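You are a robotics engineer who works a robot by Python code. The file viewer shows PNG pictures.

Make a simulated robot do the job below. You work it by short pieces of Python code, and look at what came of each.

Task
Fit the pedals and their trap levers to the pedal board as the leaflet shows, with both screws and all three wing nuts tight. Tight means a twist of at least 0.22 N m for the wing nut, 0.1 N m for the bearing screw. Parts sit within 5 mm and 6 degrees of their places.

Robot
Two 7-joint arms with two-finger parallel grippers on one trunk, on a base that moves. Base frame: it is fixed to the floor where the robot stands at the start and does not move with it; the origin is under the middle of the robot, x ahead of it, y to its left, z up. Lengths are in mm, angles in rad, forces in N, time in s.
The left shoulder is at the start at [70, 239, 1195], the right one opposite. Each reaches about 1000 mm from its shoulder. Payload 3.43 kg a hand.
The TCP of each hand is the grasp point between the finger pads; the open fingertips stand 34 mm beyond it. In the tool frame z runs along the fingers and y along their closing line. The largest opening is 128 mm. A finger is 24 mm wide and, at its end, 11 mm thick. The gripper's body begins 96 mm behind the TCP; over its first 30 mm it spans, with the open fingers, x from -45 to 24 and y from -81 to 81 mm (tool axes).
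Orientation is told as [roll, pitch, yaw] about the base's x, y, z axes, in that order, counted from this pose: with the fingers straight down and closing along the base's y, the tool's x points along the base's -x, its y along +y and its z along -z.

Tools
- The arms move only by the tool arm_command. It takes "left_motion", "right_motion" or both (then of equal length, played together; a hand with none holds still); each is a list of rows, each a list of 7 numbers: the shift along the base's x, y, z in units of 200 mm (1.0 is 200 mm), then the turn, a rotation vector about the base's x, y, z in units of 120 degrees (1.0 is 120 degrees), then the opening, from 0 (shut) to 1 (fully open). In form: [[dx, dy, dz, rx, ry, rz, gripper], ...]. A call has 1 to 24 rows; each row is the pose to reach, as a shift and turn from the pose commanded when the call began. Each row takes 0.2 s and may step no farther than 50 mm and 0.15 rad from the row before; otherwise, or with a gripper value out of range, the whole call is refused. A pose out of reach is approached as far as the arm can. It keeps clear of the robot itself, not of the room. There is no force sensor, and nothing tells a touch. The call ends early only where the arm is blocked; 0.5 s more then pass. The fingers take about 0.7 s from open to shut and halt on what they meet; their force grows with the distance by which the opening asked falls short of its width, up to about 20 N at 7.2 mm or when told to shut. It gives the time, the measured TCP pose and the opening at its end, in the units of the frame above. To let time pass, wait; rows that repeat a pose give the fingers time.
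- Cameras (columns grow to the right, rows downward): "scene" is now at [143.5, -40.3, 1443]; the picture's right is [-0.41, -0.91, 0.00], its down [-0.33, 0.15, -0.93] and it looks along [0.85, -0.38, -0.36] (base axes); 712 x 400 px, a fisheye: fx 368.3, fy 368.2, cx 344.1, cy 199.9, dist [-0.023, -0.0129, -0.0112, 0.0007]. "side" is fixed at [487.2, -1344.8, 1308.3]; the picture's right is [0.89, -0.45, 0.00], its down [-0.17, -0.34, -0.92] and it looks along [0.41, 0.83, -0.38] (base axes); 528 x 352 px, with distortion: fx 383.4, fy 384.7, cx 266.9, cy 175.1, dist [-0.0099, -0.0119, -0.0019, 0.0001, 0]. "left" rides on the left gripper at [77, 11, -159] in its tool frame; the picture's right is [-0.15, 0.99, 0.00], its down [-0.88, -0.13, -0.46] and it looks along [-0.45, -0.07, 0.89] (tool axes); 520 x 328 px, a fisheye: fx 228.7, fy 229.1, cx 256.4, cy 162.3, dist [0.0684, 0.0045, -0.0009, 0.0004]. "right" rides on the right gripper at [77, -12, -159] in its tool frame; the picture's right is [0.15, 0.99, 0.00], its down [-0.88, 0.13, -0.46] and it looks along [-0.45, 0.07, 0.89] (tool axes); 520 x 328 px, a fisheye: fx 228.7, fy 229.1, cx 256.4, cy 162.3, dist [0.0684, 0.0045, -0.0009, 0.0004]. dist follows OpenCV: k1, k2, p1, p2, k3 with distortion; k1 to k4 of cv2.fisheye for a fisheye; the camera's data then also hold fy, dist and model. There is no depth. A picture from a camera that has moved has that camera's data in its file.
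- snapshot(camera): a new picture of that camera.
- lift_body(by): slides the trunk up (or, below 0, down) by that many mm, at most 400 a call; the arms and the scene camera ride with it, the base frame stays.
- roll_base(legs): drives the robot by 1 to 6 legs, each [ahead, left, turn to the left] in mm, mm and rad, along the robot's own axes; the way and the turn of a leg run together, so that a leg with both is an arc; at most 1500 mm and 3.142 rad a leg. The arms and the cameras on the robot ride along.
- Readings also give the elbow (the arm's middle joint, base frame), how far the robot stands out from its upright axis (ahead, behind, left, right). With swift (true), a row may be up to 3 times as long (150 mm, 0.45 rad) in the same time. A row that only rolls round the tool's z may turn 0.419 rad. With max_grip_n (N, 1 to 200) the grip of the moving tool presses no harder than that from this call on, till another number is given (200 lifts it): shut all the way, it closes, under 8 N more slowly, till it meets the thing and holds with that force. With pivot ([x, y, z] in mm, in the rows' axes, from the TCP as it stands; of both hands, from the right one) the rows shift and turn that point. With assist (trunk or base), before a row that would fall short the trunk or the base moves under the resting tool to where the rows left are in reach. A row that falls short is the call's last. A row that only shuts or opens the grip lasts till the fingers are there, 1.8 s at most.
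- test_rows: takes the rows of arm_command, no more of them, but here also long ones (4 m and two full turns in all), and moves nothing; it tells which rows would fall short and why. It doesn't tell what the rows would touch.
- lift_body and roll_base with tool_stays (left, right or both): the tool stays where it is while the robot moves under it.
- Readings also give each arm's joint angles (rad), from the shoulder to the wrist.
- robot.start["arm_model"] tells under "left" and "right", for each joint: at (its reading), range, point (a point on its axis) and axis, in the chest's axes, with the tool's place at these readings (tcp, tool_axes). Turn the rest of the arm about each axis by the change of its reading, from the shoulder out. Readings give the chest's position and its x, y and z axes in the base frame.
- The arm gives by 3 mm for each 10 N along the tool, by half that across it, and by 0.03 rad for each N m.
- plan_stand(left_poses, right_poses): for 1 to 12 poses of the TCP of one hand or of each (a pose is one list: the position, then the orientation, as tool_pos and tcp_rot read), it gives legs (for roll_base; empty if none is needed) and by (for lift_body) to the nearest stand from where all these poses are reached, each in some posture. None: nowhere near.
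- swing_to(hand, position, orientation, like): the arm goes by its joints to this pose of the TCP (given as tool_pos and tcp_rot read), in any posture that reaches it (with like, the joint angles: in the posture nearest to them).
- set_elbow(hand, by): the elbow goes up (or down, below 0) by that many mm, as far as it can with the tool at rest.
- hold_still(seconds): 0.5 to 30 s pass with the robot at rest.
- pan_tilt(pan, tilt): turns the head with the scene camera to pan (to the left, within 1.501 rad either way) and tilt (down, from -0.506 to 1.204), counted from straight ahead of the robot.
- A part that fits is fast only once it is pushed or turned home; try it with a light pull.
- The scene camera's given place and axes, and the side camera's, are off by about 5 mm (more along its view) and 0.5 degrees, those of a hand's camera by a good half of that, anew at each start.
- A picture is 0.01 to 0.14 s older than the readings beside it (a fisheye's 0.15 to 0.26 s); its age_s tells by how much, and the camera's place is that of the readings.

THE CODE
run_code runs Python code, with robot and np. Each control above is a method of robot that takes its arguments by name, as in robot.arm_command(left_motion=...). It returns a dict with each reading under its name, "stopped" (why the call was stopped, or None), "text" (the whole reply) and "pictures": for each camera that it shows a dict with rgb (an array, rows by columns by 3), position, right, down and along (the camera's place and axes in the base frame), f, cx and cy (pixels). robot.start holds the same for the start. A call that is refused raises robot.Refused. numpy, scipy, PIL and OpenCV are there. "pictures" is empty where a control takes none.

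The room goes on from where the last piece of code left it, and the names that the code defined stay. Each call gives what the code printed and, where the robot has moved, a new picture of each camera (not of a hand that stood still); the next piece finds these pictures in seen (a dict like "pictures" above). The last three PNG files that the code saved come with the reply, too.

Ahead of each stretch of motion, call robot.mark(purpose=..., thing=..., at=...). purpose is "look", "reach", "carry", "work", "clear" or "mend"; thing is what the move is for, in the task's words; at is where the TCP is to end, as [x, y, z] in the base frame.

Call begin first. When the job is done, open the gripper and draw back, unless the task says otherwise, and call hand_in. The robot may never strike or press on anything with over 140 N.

Request:
begin()

```text
The code runs in /workdir/runs/start0.
time: 0.0
left_tool_pos: [599.7, 154.7, 1193.5]
left_tcp_rot: [0.001, -0.001, 0.003]
left_grip_width: 128.0
left_joint angles: [1.998, 0.545, -1.578, 1.607, 1.946, -1.766, 1.1]
left_elbow: [417.7, 433.5, 1353.3]
right_tool_pos: [432.6, -292.2, 1177.8]
right_tcp_rot: [0.0, 0.001, -0.002]
right_grip_width: 128.0
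right_joint angles: [1.759, 0.965, -1.096, 2.166, -1.096, 2.009, -1.806]
right_elbow: [329.3, -575.8, 1259.5]
trunk travel left (down, up): [-675.0, 265.0]
robot x, y, heading: [0.2, -0.3, 0.007]
stands out: [653.0, 299.0, 504.0, 655.0]
chest position: [4.4, -1.0, 1194.3]
chest axes: [[1.0, 0.0, -0.0039], [0.0, 1.0, 0.0006], [0.0039, -0.0006, 1.0]]
head pan, tilt: [-0.422, 0.367]
at 0 s; pictures: scene, right, left, side
```

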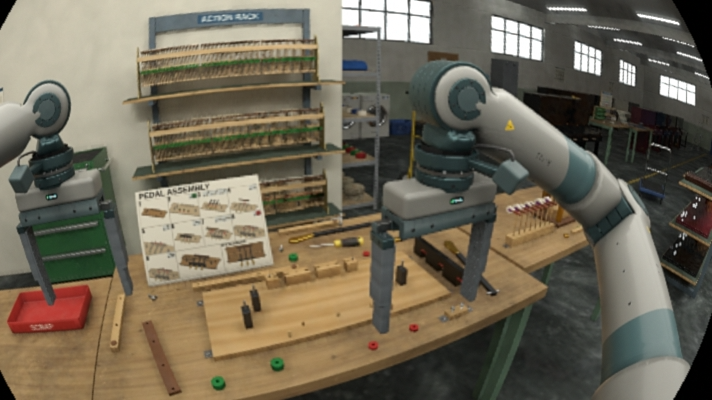

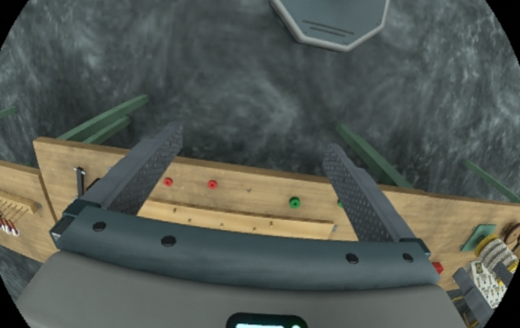

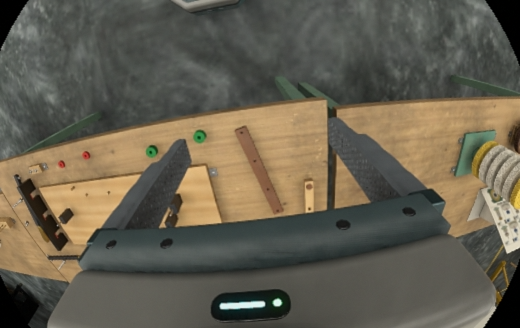

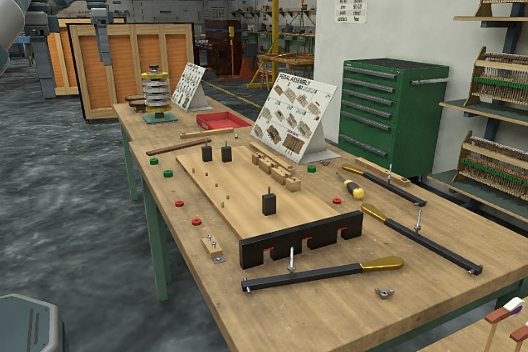

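```python
from PIL import Image
import cv2, json
print(robot.start.keys())
P=robot.start['pictures']
for k,v in P.items():
    print(k,{a:b for a,b in v.items() if a!='rgb'})
print(robot.start['arm_model'])
def crop(p,box,s,name):
    im=Image.fromarray(p['rgb']).crop(box)
    im=im.resize((int(im.width*s),int(im.height*s)),Image.LANCZOS); im.save(name)
crop(P['scene'],(120,165,290,295),7,'a.png')
crop(P['side'],(120,60,528,352),3.5,'b.png')
crop(P['scene'],(90,200,560,400),3,'c.png')
```

```text
dict_keys(['stopped', 'text', 'time', 'left_tool_pos', 'left_tcp_rot', 'left_grip_width', 'left_joint angles', 'left_elbow', 'right_tool_pos', 'right_tcp_rot', 'right_grip_width', 'right_joint angles', 'right_elbow', 'trunk travel left (down, up)', 'robot x, y, heading', 'stands out', 'chest position', 'chest axes', 'head pan, tilt', 'pictures', 'arm_model'])
scene {'position': array([ 143.5,  -40.3, 1443. ]), 'right': array([-0.4096, -0.9123,  0.001 ]), 'down': array([-0.331 ,  0.1476, -0.932 ]), 'along': array([ 0.8501, -0.3821, -0.3624]), 'f': 368.3, 'cx': 344.1, 'cy': 199.9, 'fy': 368.2, 'dist': array([-0.023 , -0.0129, -0.0112,  0.0007]), 'model': 'fisheye', 'age_s': 0.188}
right {'position': array([ 356.2, -304. , 1336.9]), 'right': array([-0.1464,  0.9892,  0.0021]), 'down': array([0.881 , 0.1294, 0.4551]), 'along': array([ 0.4499,  0.0684, -0.8905]), 'f': 228.7, 'cx': 256.4, 'cy': 162.3, 'fy': 229.1, 'dist': array([ 0.0684,  0.0045, -0.0009,  0.0004]), 'model': 'fisheye', 'age_s': 0.168}
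left {'position': array([ 522.6,  165.2, 1352.6]), 'right': array([1.458e-01, 9.893e-01, 1.000e-04]), 'down': array([ 0.8804, -0.1298,  0.4561]), 'along': array([ 0.4513, -0.0663, -0.8899]), 'f': 228.7, 'cx': 256.4, 'cy': 162.3, 'fy': 229.1, 'dist': array([ 0.0684,  0.0045, -0.0009,  0.0004]), 'model': 'fisheye', 'age_s': 0.217}
side {'position': array([  487.2, -1344.8,  1308.3]), 'right': array([ 0.894, -0.448,  0.   ]), 'down': array([-0.1719, -0.3431, -0.9234]), 'along': array([ 0.4137,  0.8256, -0.3838]), 'f': 383.4, 'cx': 266.9, 'cy': 175.1, 'fy': 384.7, 'dist': array([-0.0099, -0.0119, -0.0019,  0.0001,  0.    ]), 'model': 'radial', 'age_s': 0.016}
{'left': {'at': [1.99893, 0.54437, -1.57743, 1.60727, 1.94639, -1.76627, 1.10026], 'range': [[-1.15192, 2.96706], [-0.40143, 2.56563], [-2.56563, 2.56563], [0.03491, 2.51327], [-2.86234, 2.86234], [-2.00713, 2.00713], [-3.00197, 3.00197]], 'point': [[65.3, 164.1, 0.5], [65.3, 240.2, 0.5], [165.1, 306.8, 46.5], [413.5, 434.3, 160.7], [487.3, 356.1, 194.0], [589.0, 156.1, 239.3], [589.4, 156.0, 184.3]], 'axis': [[0.0, -1.0, 0.0006], [-0.4188, 0.0006, 0.9081], [-0.7768, -0.5181, -0.3579], [0.4156, 0.0051, -0.9095], [-0.4444, 0.8736, -0.1982], [-0.8907, -0.4545, -0.0062], [-0.0074, 0.0008, 1.0]], 'slides': [False, False, False, False, False, False, False], 'tcp': [590.8, 155.9, 3.3], 'tool_axes': [[-1.0, -0.0014, -0.0074], [-0.0014, 1.0, -0.0008], [0.0074, -0.0008, -1.0]]}, 'right': {'at': [1.75877, 0.96534, -1.09607, 2.16683, -1.09554, 2.00905, -1.80624], 'range': [[-1.15192, 2.96706], [-0.40143, 2.56563], [-2.56563, 2.56563], [0.03491, 2.51327], [-2.86234, 2.86234], [-2.00713, 2.00713], [-3.00197, 3.00197]], 'point': [[65.3, -162.5, 0.7], [65.3, -238.7, 0.8], [137.1, -344.3, 14.8], [325.2, -574.3, 66.7], [374.3, -492.4, 126.2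], [422.0, -290.8, 223.6], [422.4, -290.8, 168.6]], 'axis': [[0.0, -1.0, 0.0006], [0.1908, -0.0006, -0.9816], [0.5587, -0.8222, 0.1091], [-0.5386, -0.2596, 0.8016], [0.2084, 0.8808, 0.4252], [-0.9724, 0.2333, -0.0069], [0.0069, -0.0006, -1.0]], 'slides': [False, False, False, False, False, False, False], 'tcp': [423.6, -290.9, -12.4], 'tool_axes': [[-1.0, 0.0001, -0.0069], [0.0001, 1.0, -0.0006], [0.0069, -0.0006, -1.0]]}}
at 0 s; pictures: a.png, b.png, c.png
```

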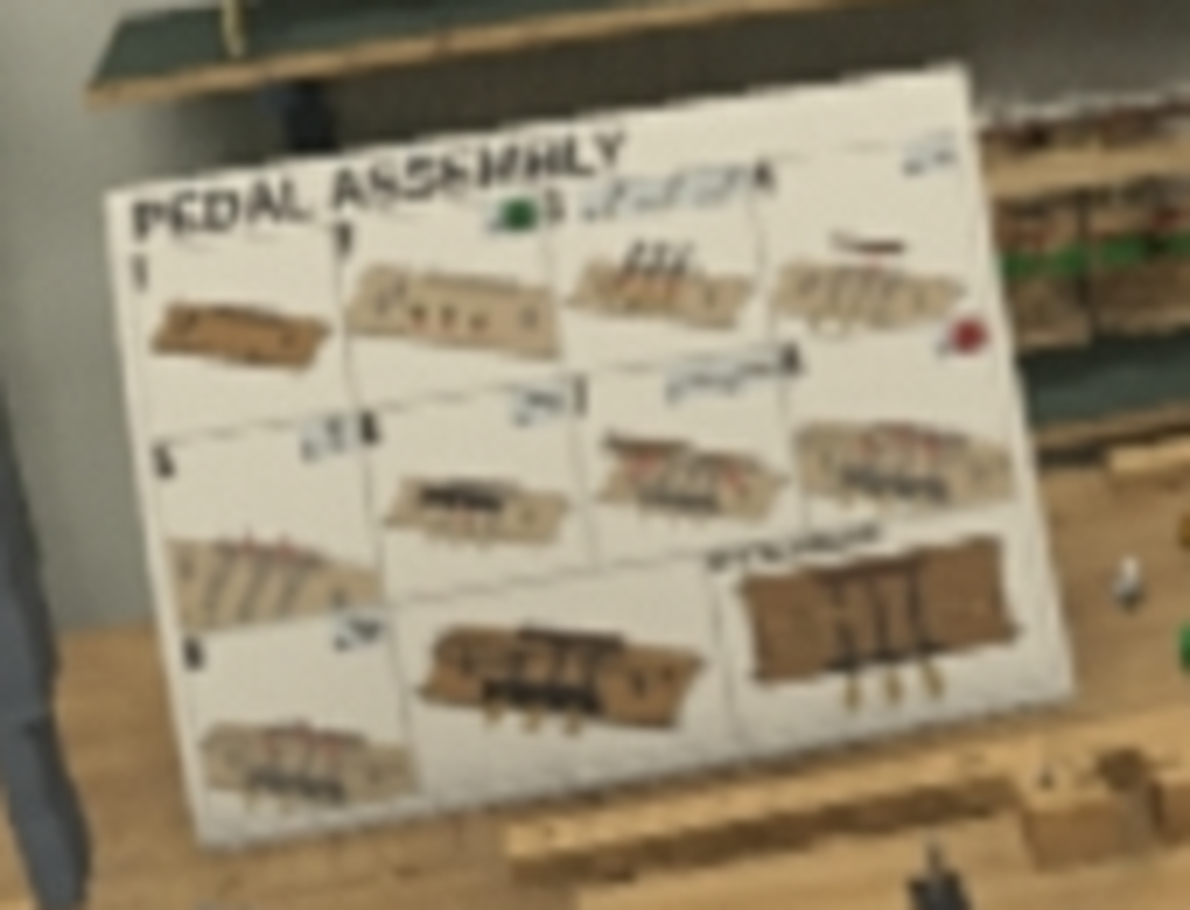

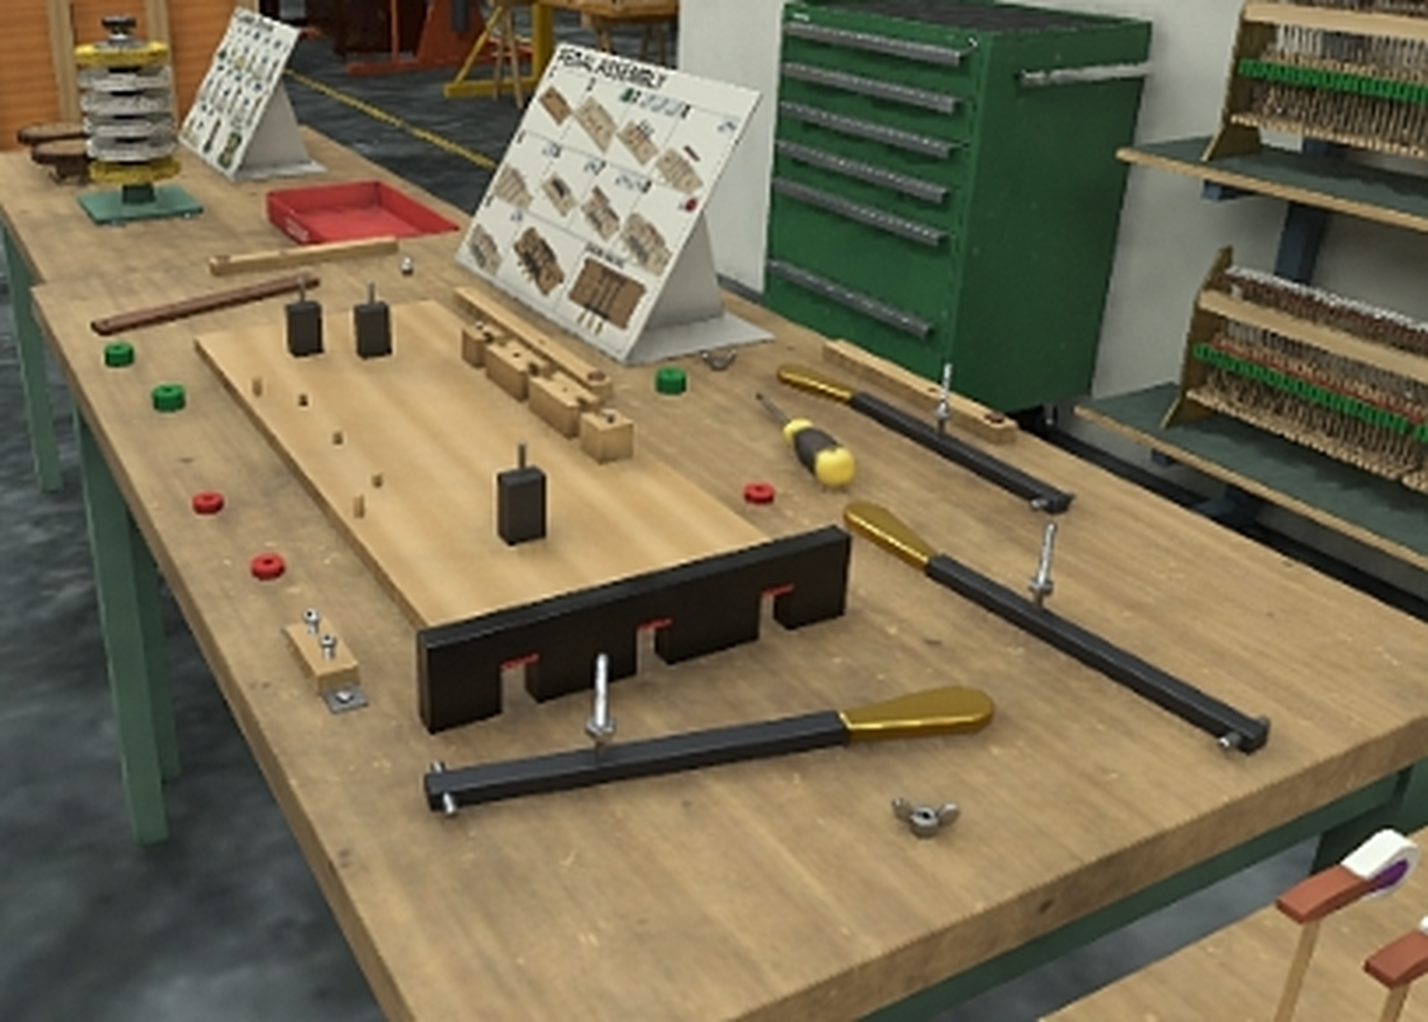

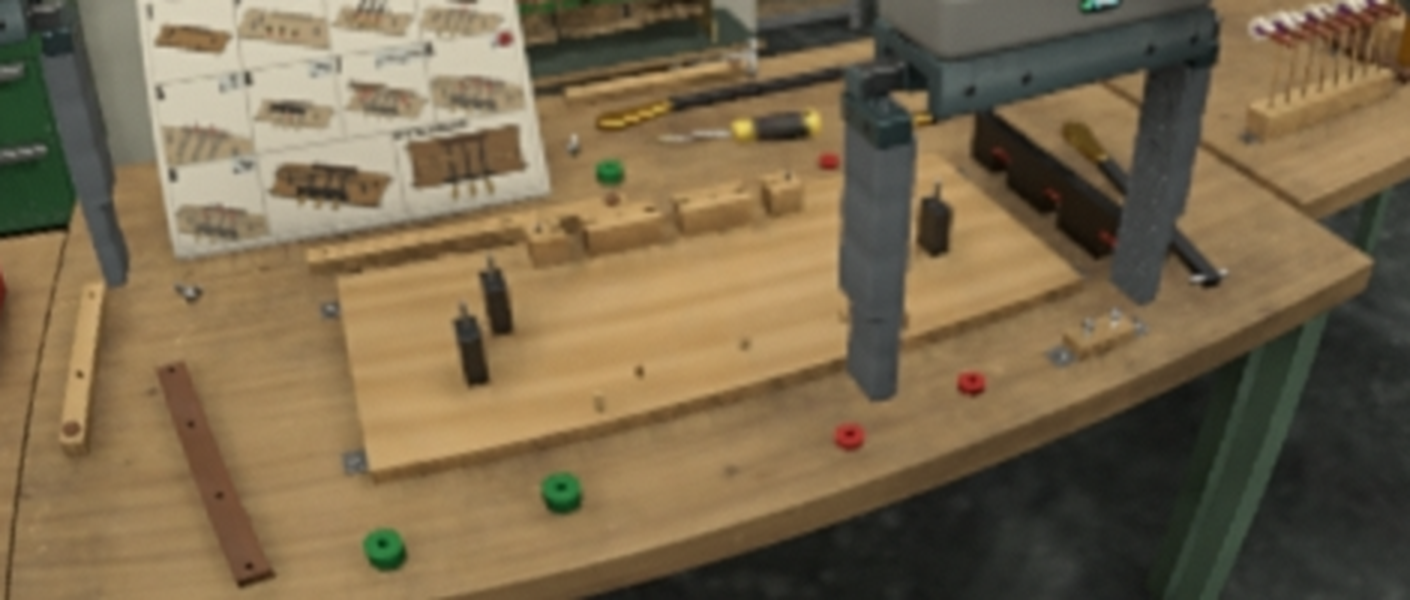

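```python
lib = r'''
import numpy as np, cv2
from PIL import Image, ImageDraw
from scipy.spatial.transform import Rotation as Rot
np.set_printoptions(precision=1,suppress=True,linewidth=160)
def Kof(p): return np.array([[p['f'],0,p['cx']],[0,p.get('fy',p['f']),p['cy']],[0,0,1.]])
def Rof(p):
    R=np.array([p['right'],p['down'],p['along']],float).T
    u,s,vt=np.linalg.svd(R); return u@vt
def proj(p,X):
    X=np.asarray(X,float); one=X.ndim==1; X=X.reshape(-1,3)
    c=(X-np.asarray(p['position']))@Rof(p)
    d=np.asarray(p['dist'],float)
    if p['model']=='fisheye':
        r=np.hypot(c[:,0],c[:,1]); th=np.arctan2(r,c[:,2])
        td=th*(1+d[0]*th**2+d[1]*th**4+d[2]*th**6+d[3]*th**8)
        s=td/np.maximum(r,1e-9); x=c[:,0]*s; y=c[:,1]*s
    else:
        a=c[:,0]/c[:,2]; b=c[:,1]/c[:,2]; r2=a*a+b*b
        k=1+d[0]*r2+d[1]*r2**2+d[4]*r2**3
        x=a*k+2*d[2]*a*b+d[3]*(r2+2*a*a); y=b*k+d[2]*(r2+2*b*b)+2*d[3]*a*b
    uv=np.stack([x*p['f']+p['cx'],y*p['fy']+p['cy']],1)
    return uv[0] if one else uv
def ray(p,uv):
    d=np.asarray(p['dist'],float)
    x=(uv[0]-p['cx'])/p['f']; y=(uv[1]-p['cy'])/p['fy']
    if p['model']=='fisheye':
        td=np.hypot(x,y); th=td
        for i in range(30):
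            f=th*(1+d[0]*th**2+d[1]*th**4+d[2]*th**6+d[3]*th**8)-td
            th-=f/(1+3*d[0]*th**2+5*d[1]*th**4+7*d[2]*th**6+9*d[3]*th**8)
        s=np.sin(th)/max(td,1e-9); v=np.array([x*s,y*s,np.cos(th)])
    else:
        u=cv2.undistortPoints(np.array([[uv]],float),Kof(p),d)[0,0]; v=np.array([u[0],u[1],1.]); v/=np.linalg.norm(v)
    return Rof(p)@v
def onz(p,uv,z):
    r=ray(p,uv); o=np.asarray(p['position']); return o+r*(z-o[2])/r[2]
def onplane(p,uv,P0,n):
    r=ray(p,uv); o=np.asarray(p['position']); return o+r*np.dot(np.asarray(P0)-o,n)/np.dot(r,n)
def tri(*obs):
    A=np.zeros((3,3)); b=np.zeros(3)
    for p,uv in obs:
        r=ray(p,uv); M=np.eye(3)-np.outer(r,r); A+=M; b+=M@np.asarray(p['position'])
    X=np.linalg.solve(A,b)
    return X,np.array([np.linalg.norm(proj(p,X)-np.array(uv)) for p,uv in obs])
def crop(p,box,s,name,grid=0,marks=None,gain=1.0,gamma=1.0):
    rgb=p['rgb'] if isinstance(p,dict) else p
    if gain!=1 or gamma!=1: rgb=np.clip(255*(rgb/255.)**gamma*gain,0,255).astype(np.uint8)
    im=Image.fromarray(rgb).crop(box)
    im=im.resize((int(im.width*s),int(im.height*s)),Image.BICUBIC)
    D=ImageDraw.Draw(im)
    if grid:
        for u in range((box[0]//grid+1)*grid,box[2],grid):
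            x=(u-box[0]+.5)*s; D.line([x,0,x,8],fill=(0,255,255)); D.text((x-8,9),str(u),fill=(0,255,255))
            for v in range((box[1]//grid+1)*grid,box[3],grid):
                y=(v-box[1]+.5)*s; D.ellipse([x-1,y-1,x+1,y+1],fill=(0,255,255))
        for v in range((box[1]//grid+1)*grid,box[3],grid):
            y=(v-box[1]+.5)*s; D.line([0,y,8,y],fill=(0,255,255)); D.text((10,y-5),str(v),fill=(0,255,255))
    if marks is not None:
        for m in np.asarray(marks).reshape(-1,2):
            x=(m[0]-box[0]+.5)*s; y=(m[1]-box[1]+.5)*s
            D.line([x-5,y,x+5,y],fill=(255,0,255)); D.line([x,y-5,x,y+5],fill=(255,0,255))
    if name: im.save(name)
    return im
def ortho(p,xr,yr,z,s,name=None,grid=20,marks=None,gamma=1.0,interp=cv2.INTER_CUBIC):
    """top view: up = +x, left = +y; s px per mm"""
    W=int((yr[1]-yr[0])*s); H=int((xr[1]-xr[0])*s)
    ys=yr[1]-(np.arange(W)+.5)/s; xs=xr[1]-(np.arange(H)+.5)/s
    Y,X=np.meshgrid(ys,xs); uv=proj(p,np.stack([X,Y,np.full_like(X,z)],-1).reshape(-1,3)).reshape(H,W,2).astype(np.float32)
    o=cv2.remap(p['rgb'],uv[...,0],uv[...,1],interp)
    if gamma!=1: o=(255*(o/255.)**gamma).astype(np.uint8)
    im=Image.fromarray(o); D=ImageDraw.Draw(im)
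    if grid:
        gx=[g for g in range(int(np.ceil(xr[0]/grid))*grid,int(xr[1])+1,grid)]
        gy=[g for g in range(int(np.ceil(yr[0]/grid))*grid,int(yr[1])+1,grid)]
        for g in gx: D.text((1,(xr[1]-g)*s-5),str(g),fill=(0,255,255))
        for g in gy: D.text(((yr[1]-g)*s-10,1),str(g),fill=(0,255,255))
        for a in gx:
            for b in gy:
                x=(yr[1]-b)*s; y=(xr[1]-a)*s; D.ellipse([x-1,y-1,x+1,y+1],fill=(0,255,255))
    if marks is not None:
        for m in marks:
            x=(yr[1]-m[1])*s; y=(xr[1]-m[0])*s
            D.line([x-6,y,x+6,y],fill=(255,0,255)); D.line([x,y-6,x,y+6],fill=(255,0,255))
    if name: im.save(name)
    return im
def hcat(ims,name):
    W=sum(i.width for i in ims)+4*(len(ims)-1); H=max(i.height for i in ims)
    o=Image.new('RGB',(W,H)); x=0
    for i in ims: o.paste(i,(x,0)); x+=i.width+4
    o.save(name); return o
def vcat(ims,name):
    H=sum(i.height for i in ims)+4*(len(ims)-1); W=max(i.width for i in ims)
    o=Image.new('RGB',(W,H)); y=0
    for i in ims: o.paste(i,(0,y)); y+=i.height+4
    o.save(name); return o
'''
open('lib.py','w').write(lib); exec(lib)
S0=P['scene']; D0=P['side']; L0=P['left']; R0=P['right']
def sb(x,y): return (120+x/3.5-.5,60+y/3.5-.5)
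def sc(x,y): return (90+x/3-.5,200+y/3-.5)
pairs={'green1':(sc(385,545),sb(119,351)),'green2':(sc(561,489),sb(168,394)),'green3':(sc(610,169),sb(671,376)),
'red1':(sc(850,434),sb(208,499)),'red2':(sc(972,381),sb(268,563)),'red3':(sc(829,159),sb(759,491)),
'boardFL':(sc(371,472),sb(195,340)),'postR_top':(sc(938,183),sb(522,445)),'postL1':(sc(464,302),sb(302,280)),'postL2':(sc(491,257),sb(372,283)),
'dowL':(sc(600,398),sb(257,379)),'pin1':(sc(640,368),sb(303,397)),'pin2':(sc(745,341),sb(337,434)),
'leafBL':(sc(176,257),sb(456,261)),'leafBR':(sc(550,194),sb(626,360)),'wn1':(sc(188,293),sb(407,265)),'wn2':(sc(573,145),sb(718,358)),
'leafTL':((120+106/7-.5,165+190/7-.5),sb(561,45)),'leafTR':((120+964/7-.5,165+62/7-.5),sb(762,92))}
for k,(a,b) in pairs.items(): print(k,*tri((S0,a),(D0,b)))
```

```text
green1 [705.5   2.8 829.2] [1.4 0.9]
green2 [ 723.4 -137.2  829. ] [1.4 0.9]
green3 [1173.2 -317.6  831.6] [0.8 0.8]
red1 [ 700.8 -366.8  824.3] [0.7 0.6]
red2 [ 712.9 -490.   824.2] [0.5 0.6]
red3 [1106.1 -554.8  825.7] [0.7 0.8]
boardFL [784.5   0.9 829.7] [1.6 1. ]
postR_top [ 888.3 -556.2  910.8] [0.6 0.7]
postL1 [ 871.8 -105.8  912.7] [1.2 0.8]
postL2 [ 932.1 -141.   910.6] [1.  0.7]
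dowL [ 794.8 -191.7  849.4] [0.5 0.4]
pin1 [ 825.2 -235.8  842.7] [0.8 0.7]
pin2 [ 824.6 -330.1  843. ] [0.8 0.7]
leafBL [1164.9  174.2  821.4] [1.6 1.1]
leafBR [1164.6 -244.9  823. ] [0.1 0.1]
wn1 [1088.8  157.2  827.6] [0.6 0.4]
wn2 [1244.6 -294.4  830.6] [0.8 0.8]
leafTL [1312.7  172.7 1083.3] [2.  1.5]
leafTR [1311.4 -248.  1086.1] [1.2 1.2]
at 0 s; pictures: none, as the robot has not moved
```

```python
ortho(S0,(550,1450),(-1100,400),818,1.0,'a.png',grid=100)
ortho(D0,(550,1450),(-1100,400),818,1.0,'b.png',grid=100)
hcat([crop(R0,(200,0,460,120),3,None),crop(L0,(120,0,380,120),3,None)],'c.png')
for uv in [(273,8),(300,40),(345,49),(385,25)]: print(onz(R0,uv,150),onz(R0,uv,250))
```

```text
[ 127.9 -255.2  150. ] [ 147.1 -259.3  250. ]
[258.7 -99.5 150. ] [ 266.9 -116.7  250. ]
[251.7 138.3 150. ] [260.5 101.  250. ]
[ 69.3 330.2 150. ] [ 93.5 276.8 250. ]
at 0 s; pictures: a.png, b.png, c.png
```

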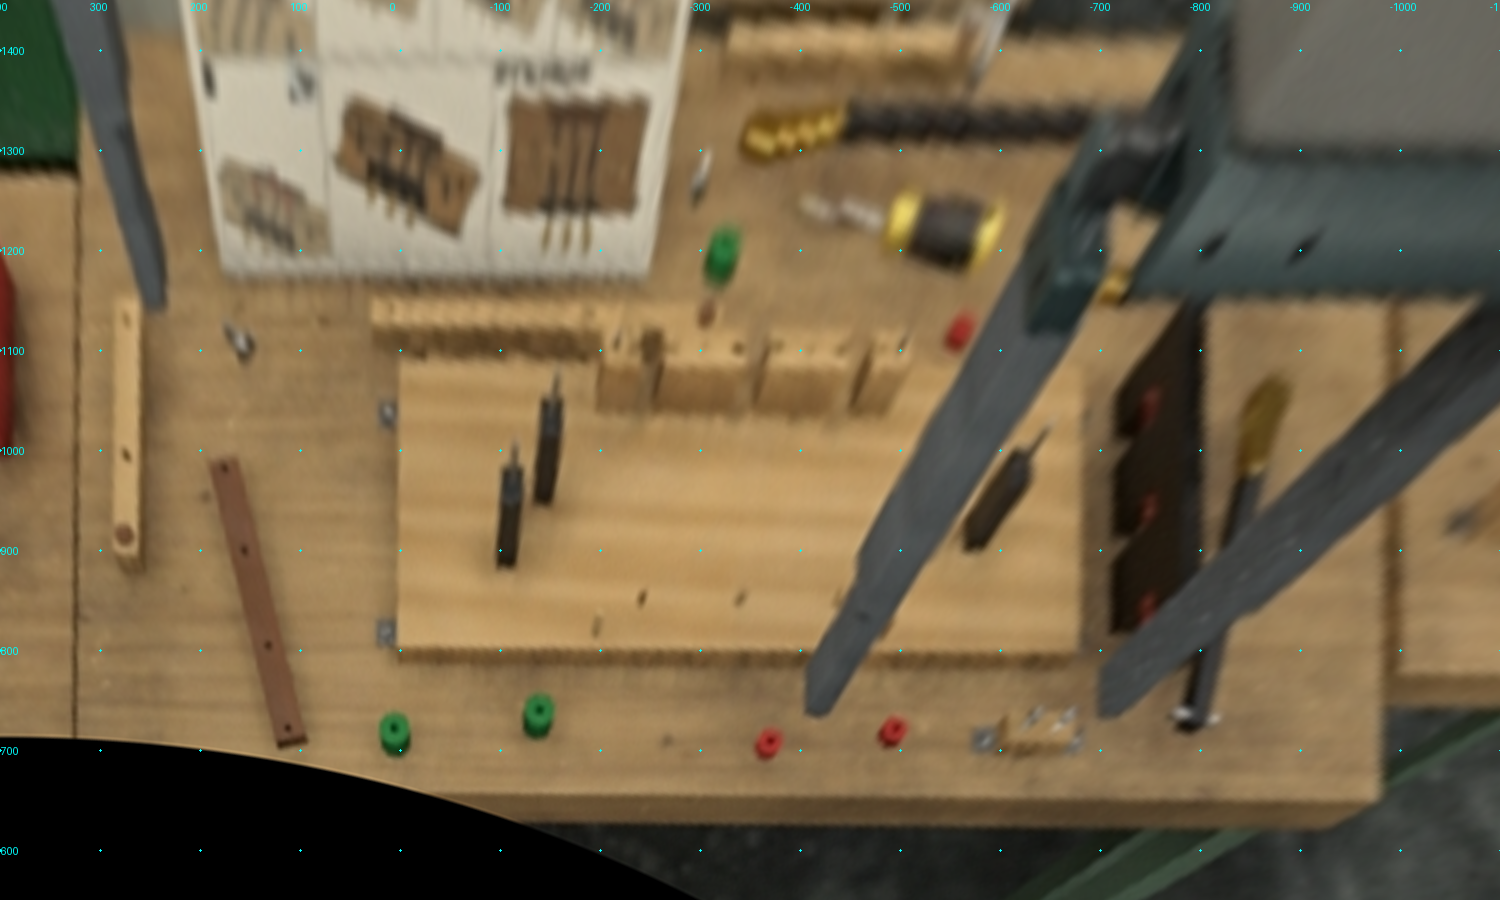

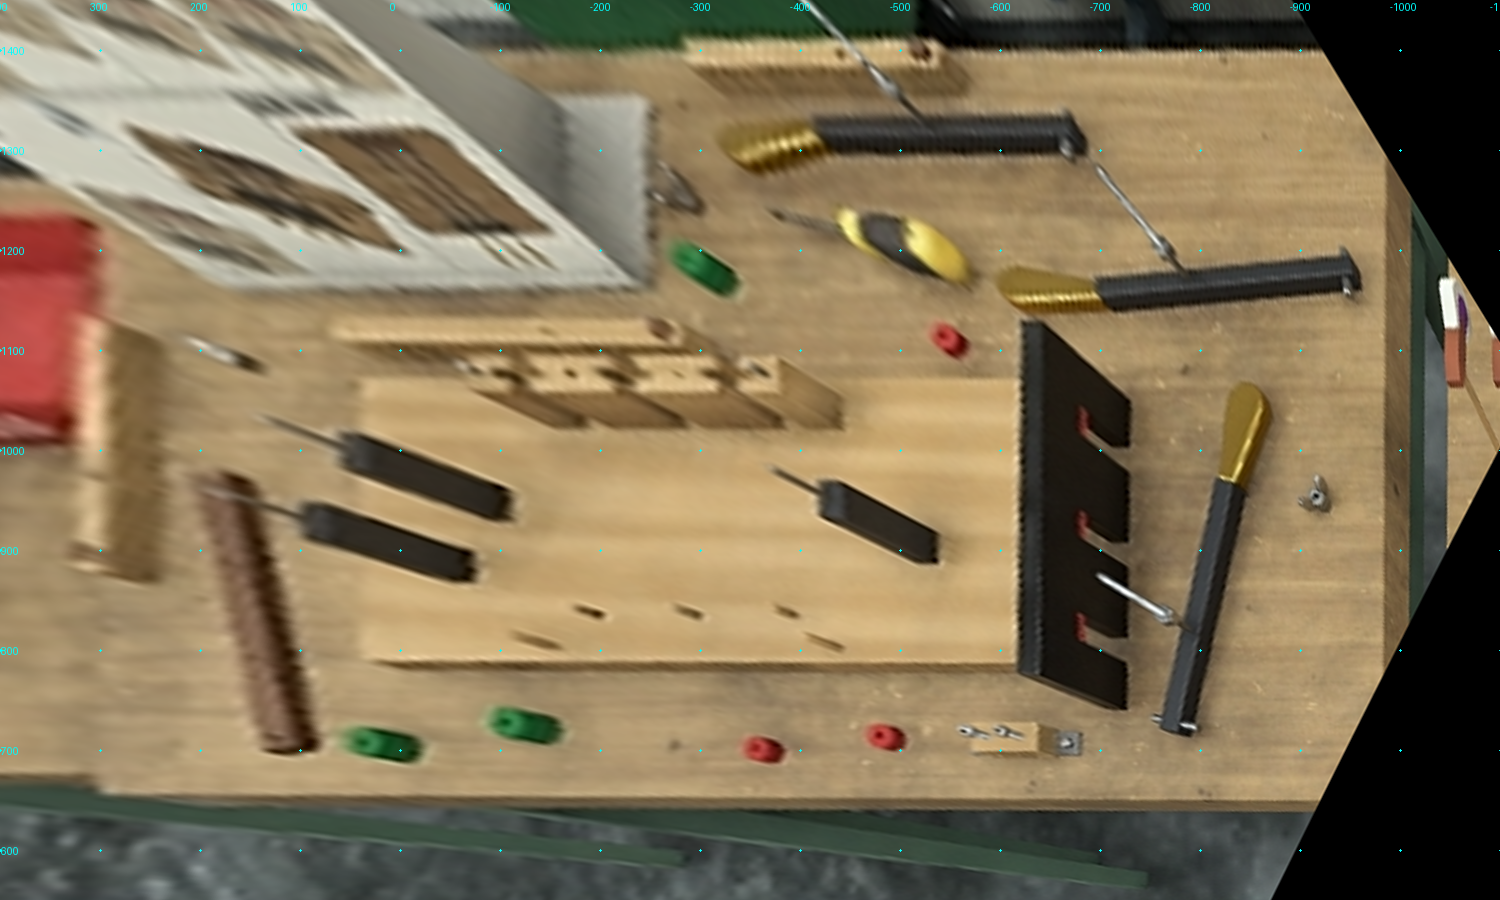

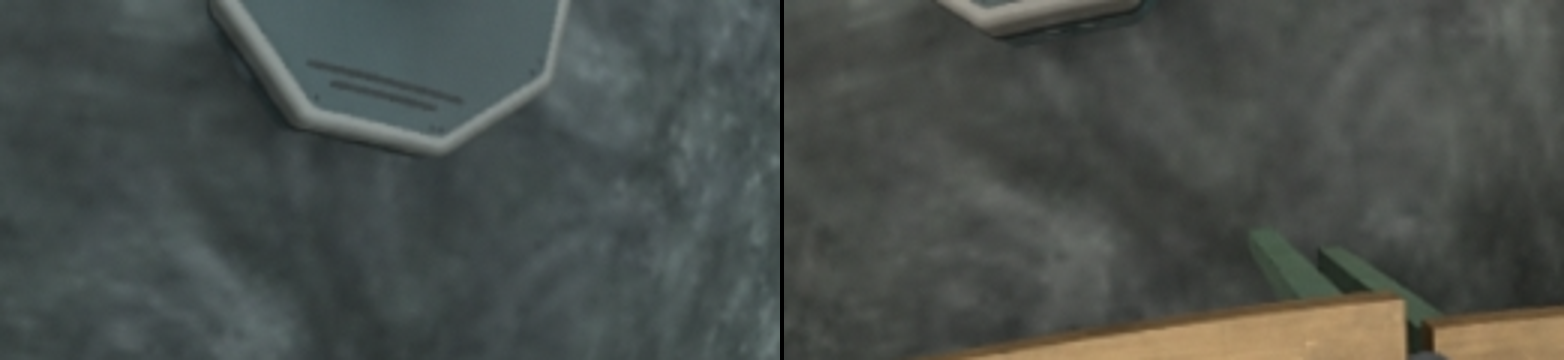

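```python
lib2 = r'''
RZ0=np.diag([-1.,1,-1])
def rpy2R(r): return Rot.from_euler('xyz',r).as_matrix()@RZ0
def R2rpy(R): return Rot.from_matrix(R@RZ0).as_euler('xyz')
def ori(yaw=0,pitch=0,roll=0):
    """degrees; pitch<0 leans the fingers ahead"""
    return rpy2R(np.radians([roll,pitch,yaw]))
def rz(d): return Rot.from_euler('z',d,degrees=True).as_matrix()
def ry(d): return Rot.from_euler('y',d,degrees=True).as_matrix()
def rx(d): return Rot.from_euler('x',d,degrees=True).as_matrix()
ST={}
def upd(r):
    ST.update({k:v for k,v in r.items() if k not in('pictures',)}); return r
def meas(h): return np.array(ST[h+'_tool_pos'],float), rpy2R(ST[h+'_tcp_rot'])
CMD={}; GR={'left':1.0,'right':1.0}
def sync(h=None):
    for k in ([h] if h else ['left','right']): CMD[k]=meas(k)
def show(h=None):
    for k in ([h] if h else ['left','right']):
        print(k,'pos',np.array(ST[k+'_tool_pos']),'rpy',np.degrees(ST[k+'_tcp_rot']),'w',ST[k+'_grip_width'],'q',np.round(ST[k+'_joint angles'],2).tolist(),'elb',np.array(ST[k+'_elbow']))
    if ST.get('stopped'): print('STOPPED',ST['stopped'])
'''
open('lib2.py','w').write(lib2); exec(lib2)
upd(robot.start); sync()
robot.mark(purpose='look',thing='leaflet and pedal board',at=[920,-180,1193])
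r=upd(robot.roll_base(legs=[[320,-335,0]])); print(r['text'])
r=upd(robot.pan_tilt(pan=0.0,tilt=0.75)); print(r['text'])
```

```text
time: 3.2
left_tool_pos: [919.3, -181.7, 1192.9]
left_tcp_rot: [0.003, 0.002, 0.004]
left_grip_width: 128.0
left_joint angles: [1.998, 0.543, -1.578, 1.604, 1.948, -1.768, 1.1]
left_elbow: [735.7, 96.6, 1352.8]
right_tool_pos: [752.5, -629.0, 1177.6]
right_tcp_rot: [0.002, 0.003, 0.0]
right_grip_width: 128.0
right_joint angles: [1.758, 0.965, -1.096, 2.166, -1.094, 2.009, -1.806]
right_elbow: [650.0, -911.7, 1258.2]
trunk travel left (down, up): [-675.0, 265.0]
robot x, y, heading: [318.3, -336.7, 0.0]
stands out: [654.0, 299.0, 502.0, 656.0]
chest position: [324.1, -337.7, 1194.2]
chest axes: [[1.0, 0.0017, -0.0046], [-0.0016, 1.0, 0.0012], [0.0046, -0.0012, 1.0]]
head pan, tilt: [-0.422, 0.367]
time: 4.5
left_tool_pos: [917.8, -180.3, 1192.9]
left_tcp_rot: [0.003, 0.001, 0.004]
left_grip_width: 128.0
left_joint angles: [1.998, 0.543, -1.578, 1.606, 1.948, -1.768, 1.1]
left_elbow: [735.7, 96.6, 1352.8]
right_tool_pos: [751.7, -626.8, 1178.1]
right_tcp_rot: [0.002, 0.001, 0.0]
right_grip_width: 128.0
right_joint angles: [1.759, 0.965, -1.096, 2.166, -1.094, 2.009, -1.806]
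right_elbow: [650.0, -911.7, 1258.2]
trunk travel left (down, up): [-675.0, 265.0]
robot x, y, heading: [318.3, -336.6, 0.0]
stands out: [653.0, 299.0, 503.0, 656.0]
chest position: [322.7, -335.0, 1194.5]
chest axes: [[1.0, 0.0018, -0.004], [-0.0018, 1.0, 0.0007], [0.004, -0.0006, 1.0]]
head pan, tilt: [0.0, 0.752]
at 5 s; pictures: scene, right, left, side
```

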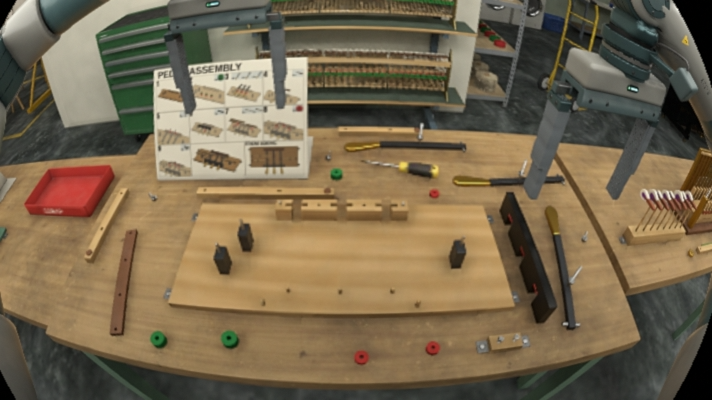

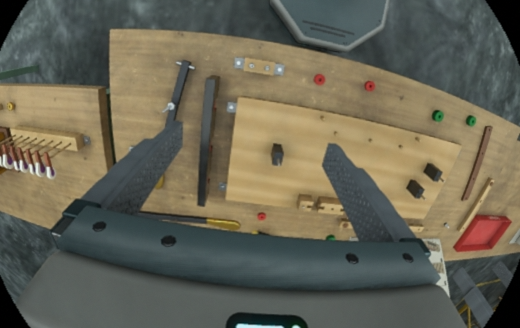

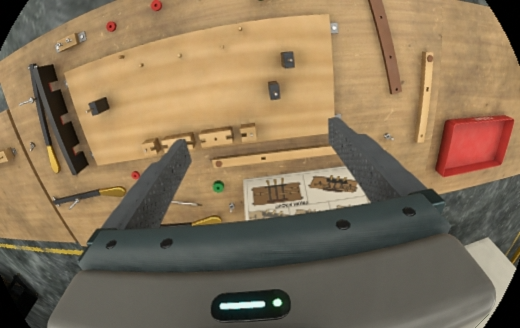

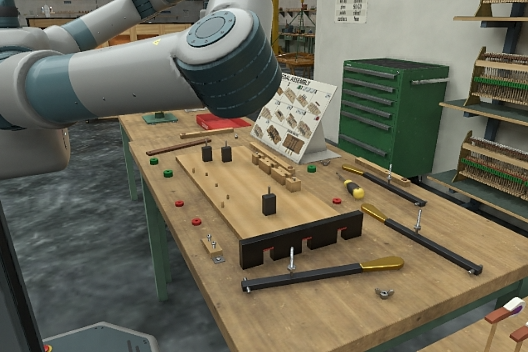

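```python
S1=seen['scene']; L1=seen['left']; R1=seen['right']; D1=seen['side']
ortho(S1,(600,1450),(-1050,400),818,1.05,'a.png',grid=100)
LO=np.array([1164.8,174.0,821]); LU=np.array([0,-1.,0]); LV=np.array([147,0,263.]); LV/=np.linalg.norm(LV)
def leaf(p,s,ur=(-10,430),vr=(-10,310),name=None):
    W=int((ur[1]-ur[0])*s); H=int((vr[1]-vr[0])*s)
    U,V=np.meshgrid(ur[0]+(np.arange(W)+.5)/s, vr[1]-(np.arange(H)+.5)/s)
    X=LO+U[...,None]*LU+V[...,None]*LV
    uv=proj(p,X.reshape(-1,3)).reshape(H,W,2).astype(np.float32)
    im=Image.fromarray(cv2.remap(p['rgb'],uv[...,0],uv[...,1],cv2.INTER_LANCZOS4))
    if name: im.save(name)
    return im
leaf(S1,3,name='b.png')
lib3=r'''
def interp_pose(a,b,t):
    p=a[0]+(b[0]-a[0])*t
    rv=Rot.from_matrix(b[1]@a[1].T).as_rotvec()
    return p,Rot.from_rotvec(rv*t).as_matrix()@a[1]
def nsteps(a,b,v=45,w=0.14):
    rv=Rot.from_matrix(b[1]@a[1].T).as_rotvec()
    ang=np.linalg.norm(rv)
    if w>=0.14 and ang>1e-6 and abs(np.dot(rv/ang,a[1][:,2]))>0.99999 and np.linalg.norm(b[0]-a[0])<0.01: w=0.40
    return max(1,int(np.ceil(np.linalg.norm(b[0]-a[0])/v-1e-6)),int(np.ceil(ang/w-1e-6)))
def path(h,wps,start=None,g0=None):
    """wps: list of dict(p,R,g,v,w,n); gives list of (p,R,g)"""
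    cur=start or CMD[h]; g=GR[h] if g0 is None else g0; out=[]
    for w in wps:
        p=np.array(w['p'],float) if w.get('p') is not None else cur[0]+np.array(w.get('d',[0,0,0.]))
        R=w['R'] if w.get('R') is not None else cur[1]
        g1=w.get('g',g)
        n=max(nsteps(cur,(p,R),w.get('v',45),w.get('w',0.14)),w.get('n',1))
        for i in range(1,n+1):
            q=interp_pose(cur,(p,R),i/n); out.append((q[0],q[1],g+(g1-g)*i/n if not w.get('gnow') else g1))
        cur=(p,R); g=g1
    return out
def torows(base,pts):
    rows=[]; prev=np.zeros(3)
    for p,R,g in pts:
        rv=Rot.from_matrix(R@base[1].T).as_rotvec()
        n=np.linalg.norm(rv)
        if n>1e-6:
            alt=rv*(n-2*np.pi)/n
            if np.linalg.norm(alt-prev)<np.linalg.norm(rv-prev): rv=alt
        prev=rv
        rows.append([float(x) for x in list((p-base[0])/200)+list(rv/np.radians(120))+[min(1,max(0,g))]])
    return rows
def test(h,wps):
    cur=CMD[h]; pts=[]
    for w in wps:
        p=np.array(w['p'],float) if w.get('p') is not None else cur[0]+np.array(w.get('d',[0,0,0.]))
        R=w['R'] if w.get('R') is not None else cur[1]
        cur=(p,R); pts.append((p,R,GR[h]))
    r=robot.test_rows(**{h+'_motion':torows(CMD[h],pts)}); print(r['text']); return r
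LOG=[]
def play(tr,quiet=False,**kw):
    """tr: {hand: pts}"""
    n=max(len(v) for v in tr.values())
    tr={h:v+[v[-1]]*(n-len(v)) for h,v in tr.items()}
    k=int(np.ceil(n/24)); sz=int(np.ceil(n/k))
    for i in range(0,n,sz):
        args={h+'_motion':torows(CMD[h],v[i:i+sz]) for h,v in tr.items()}
        r=upd(robot.arm_command(**args,**kw)); LOG.append(r)
        for h,v in tr.items():
            e=v[i:i+sz][-1]; CMD[h]=(e[0],e[1]); GR[h]=e[2]
        if r['stopped'] or 'short' in r['text']:
            print('!!',r['text'])
            for h in tr: sync(h)
            raise RuntimeError('stopped: '+str(r['stopped']))
    if not quiet:
        for h in tr: show(h); err(h)
    return r
def err(h):
    m=meas(h); print('   meas-cmd',m[0]-CMD[h][0],'deg',np.round(np.degrees(Rot.from_matrix(m[1]@CMD[h][1].T).as_rotvec()),2).tolist())
def go(h,*wps,**kw): return play({h:path(h,list(wps))},**kw)
def W(p=None,R=None,**k): return dict(p=p,R=R,**k)
CAMT={'left':(np.array([77,11,-159.]),L0),'right':(np.array([77,-12,-159.]),R0)}
def camrel(h):
    p=robot.start['pictures'][h]; T=np.array(robot.start[h+'_tool_pos']); R=rpy2R(robot.start[h+'_tcp_rot'])
    return R.T@(p['position']-T), R.T@Rof(p)
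def simcam(h,T,R):
    t,Q=camrel(h); p=dict(robot.start['pictures'][h]); M=R@Q
    p.update(position=np.asarray(T)+R@t,right=M[:,0],down=M[:,1],along=M[:,2]); return p
'''
open('lib3.py','w').write(lib3); exec(lib3); sync()
print(camrel('left'),camrel('right'))
for T,pit in [([1090,-36,1060],-45),([1080,-36,1080],-50)]:
    R=ori(0,pit); c=simcam('left',T,R); print(c['position'],c['along'])
    print(proj(c,[LO+u*LU+v*LV for v in (0,100,200,280) for u in (0,210,420)]).reshape(4,-1))
    test('left',[W(T,R)])
```

```text
(array([  76.9,   10.9, -159.2]), array([[-0.1, -0.9, -0.5],
       [ 1. , -0.1, -0.1],
       [ 0. , -0.5,  0.9]])) (array([  76.5,  -12. , -159. ]), array([[ 0.1, -0.9, -0.5],
       [ 1. ,  0.1,  0.1],
       [-0. , -0.5,  0.9]]))
[ 923.1  -25.1 1118.2] [ 0.9 -0.1 -0.3]
[[373.6  18.6 245.9  28.8 126.   57.9]
 [383.2  77.6 255.1  90.7 133.6 114.3]
 [388.4 138.2 264.2 154.4 144.8 171.1]
 [389.3 183.9 270.7 201.8 155.6 213.4]]
every row is in reach
[ 908.6  -25.1 1123.4] [ 1.  -0.1 -0.2]
[[369.7   2.8 243.5  12.4 125.   42.4]
 [377.9  60.9 252.7  73.1 134.1  97.6]
 [382.  119.8 261.8 134.6 146.4 152.5]
 [382.3 163.9 268.2 180.  157.7 193.1]]
every row is in reach
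at 5 s; pictures: scene, side, a.png, b.png
```

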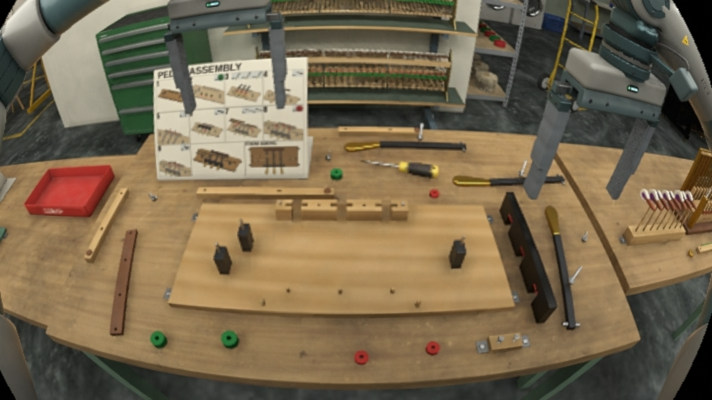

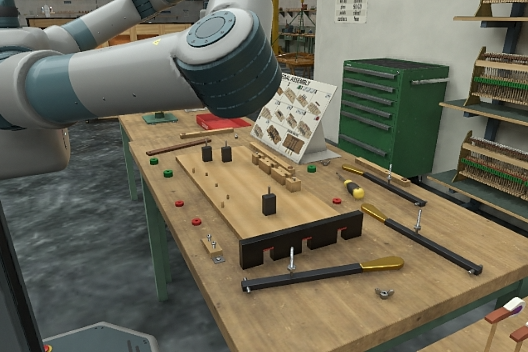

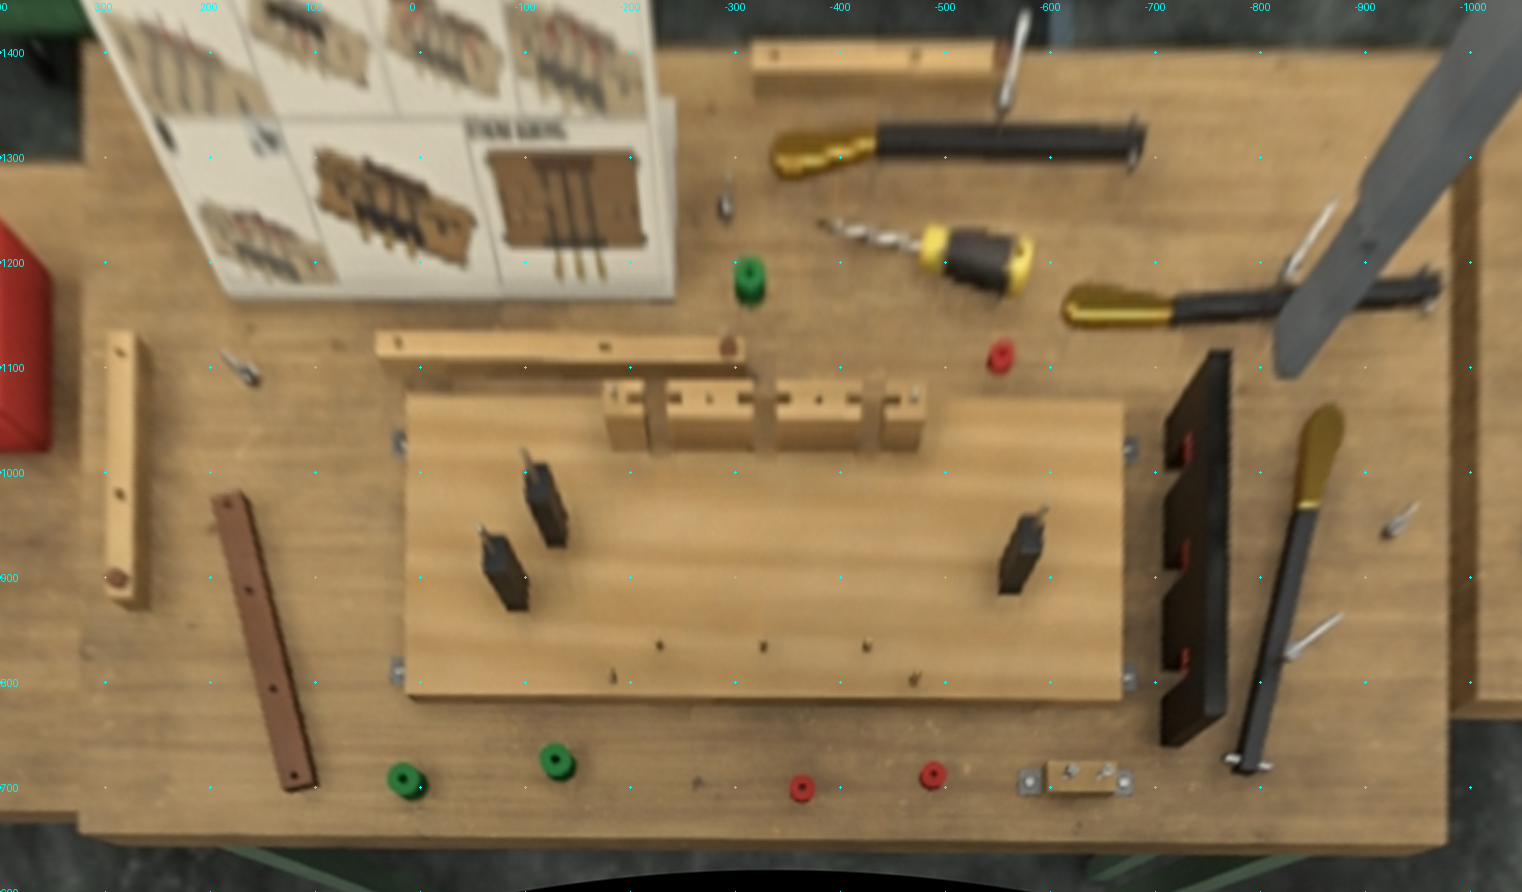

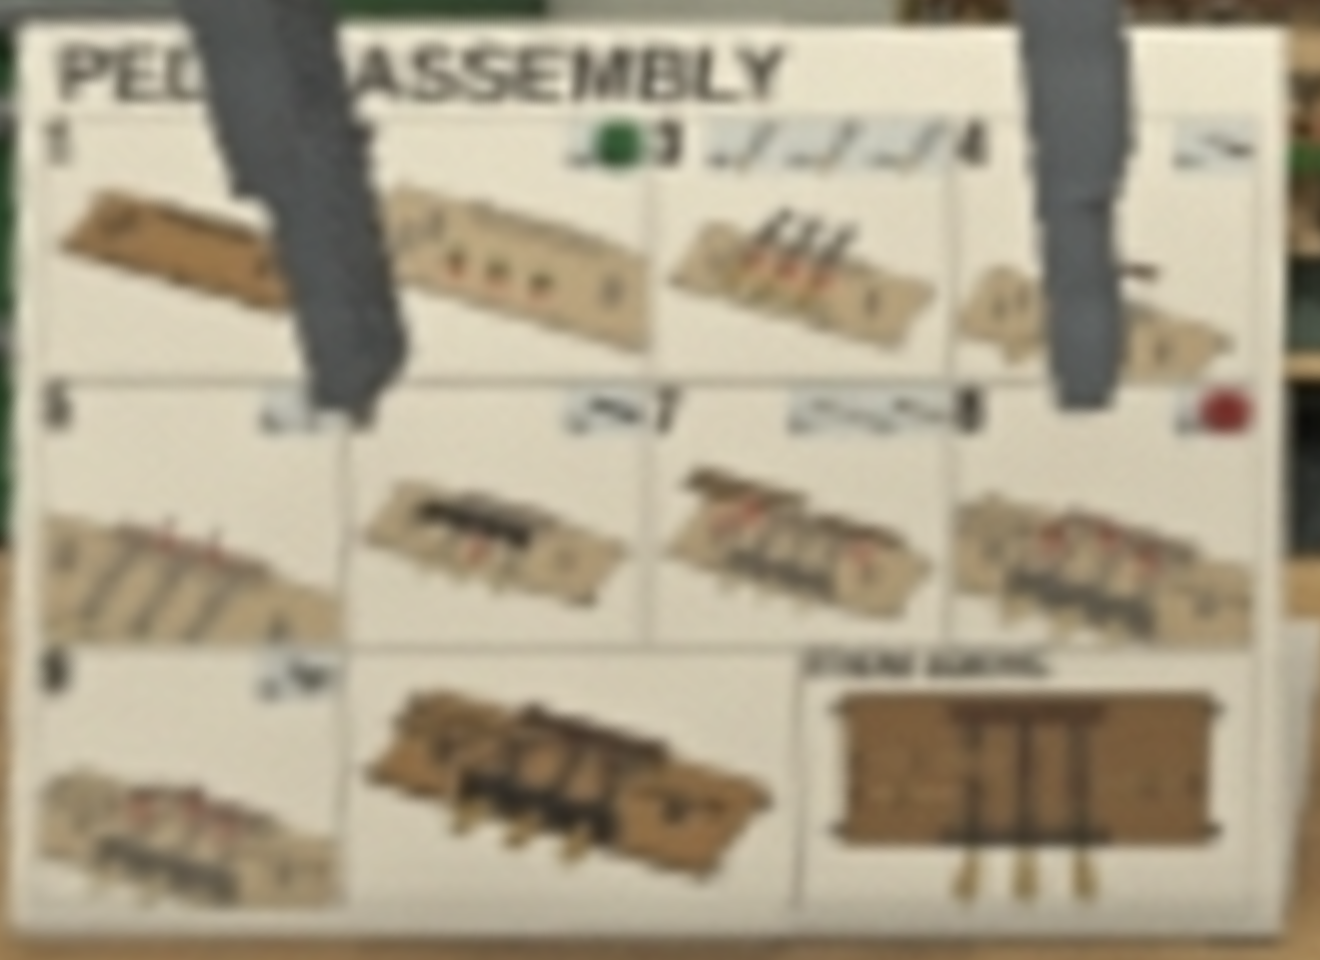

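```python
robot.mark(purpose='look',thing='leaflet',at=[1170,-36,1020])
go('left',W([1170,-36,1020],ori(0,-45)))
L2=robot.snapshot(camera='left')['pictures']['left']
leaf(L2,3.4,name='a.png')
```

```text
left pos [1168.8  -36.3 1020.8] rpy [  0.1 -44.7  -0.2] w 128.0 q [1.65, 0.73, -1.7, 1.48, 1.01, -0.96, 0.96] elb [ 727.3  165.9 1215. ]
   meas-cmd [-1.2 -0.3  0.8] deg [0.08, 0.25, -0.15]
at 7 s; pictures: scene, left, side, a.png
```

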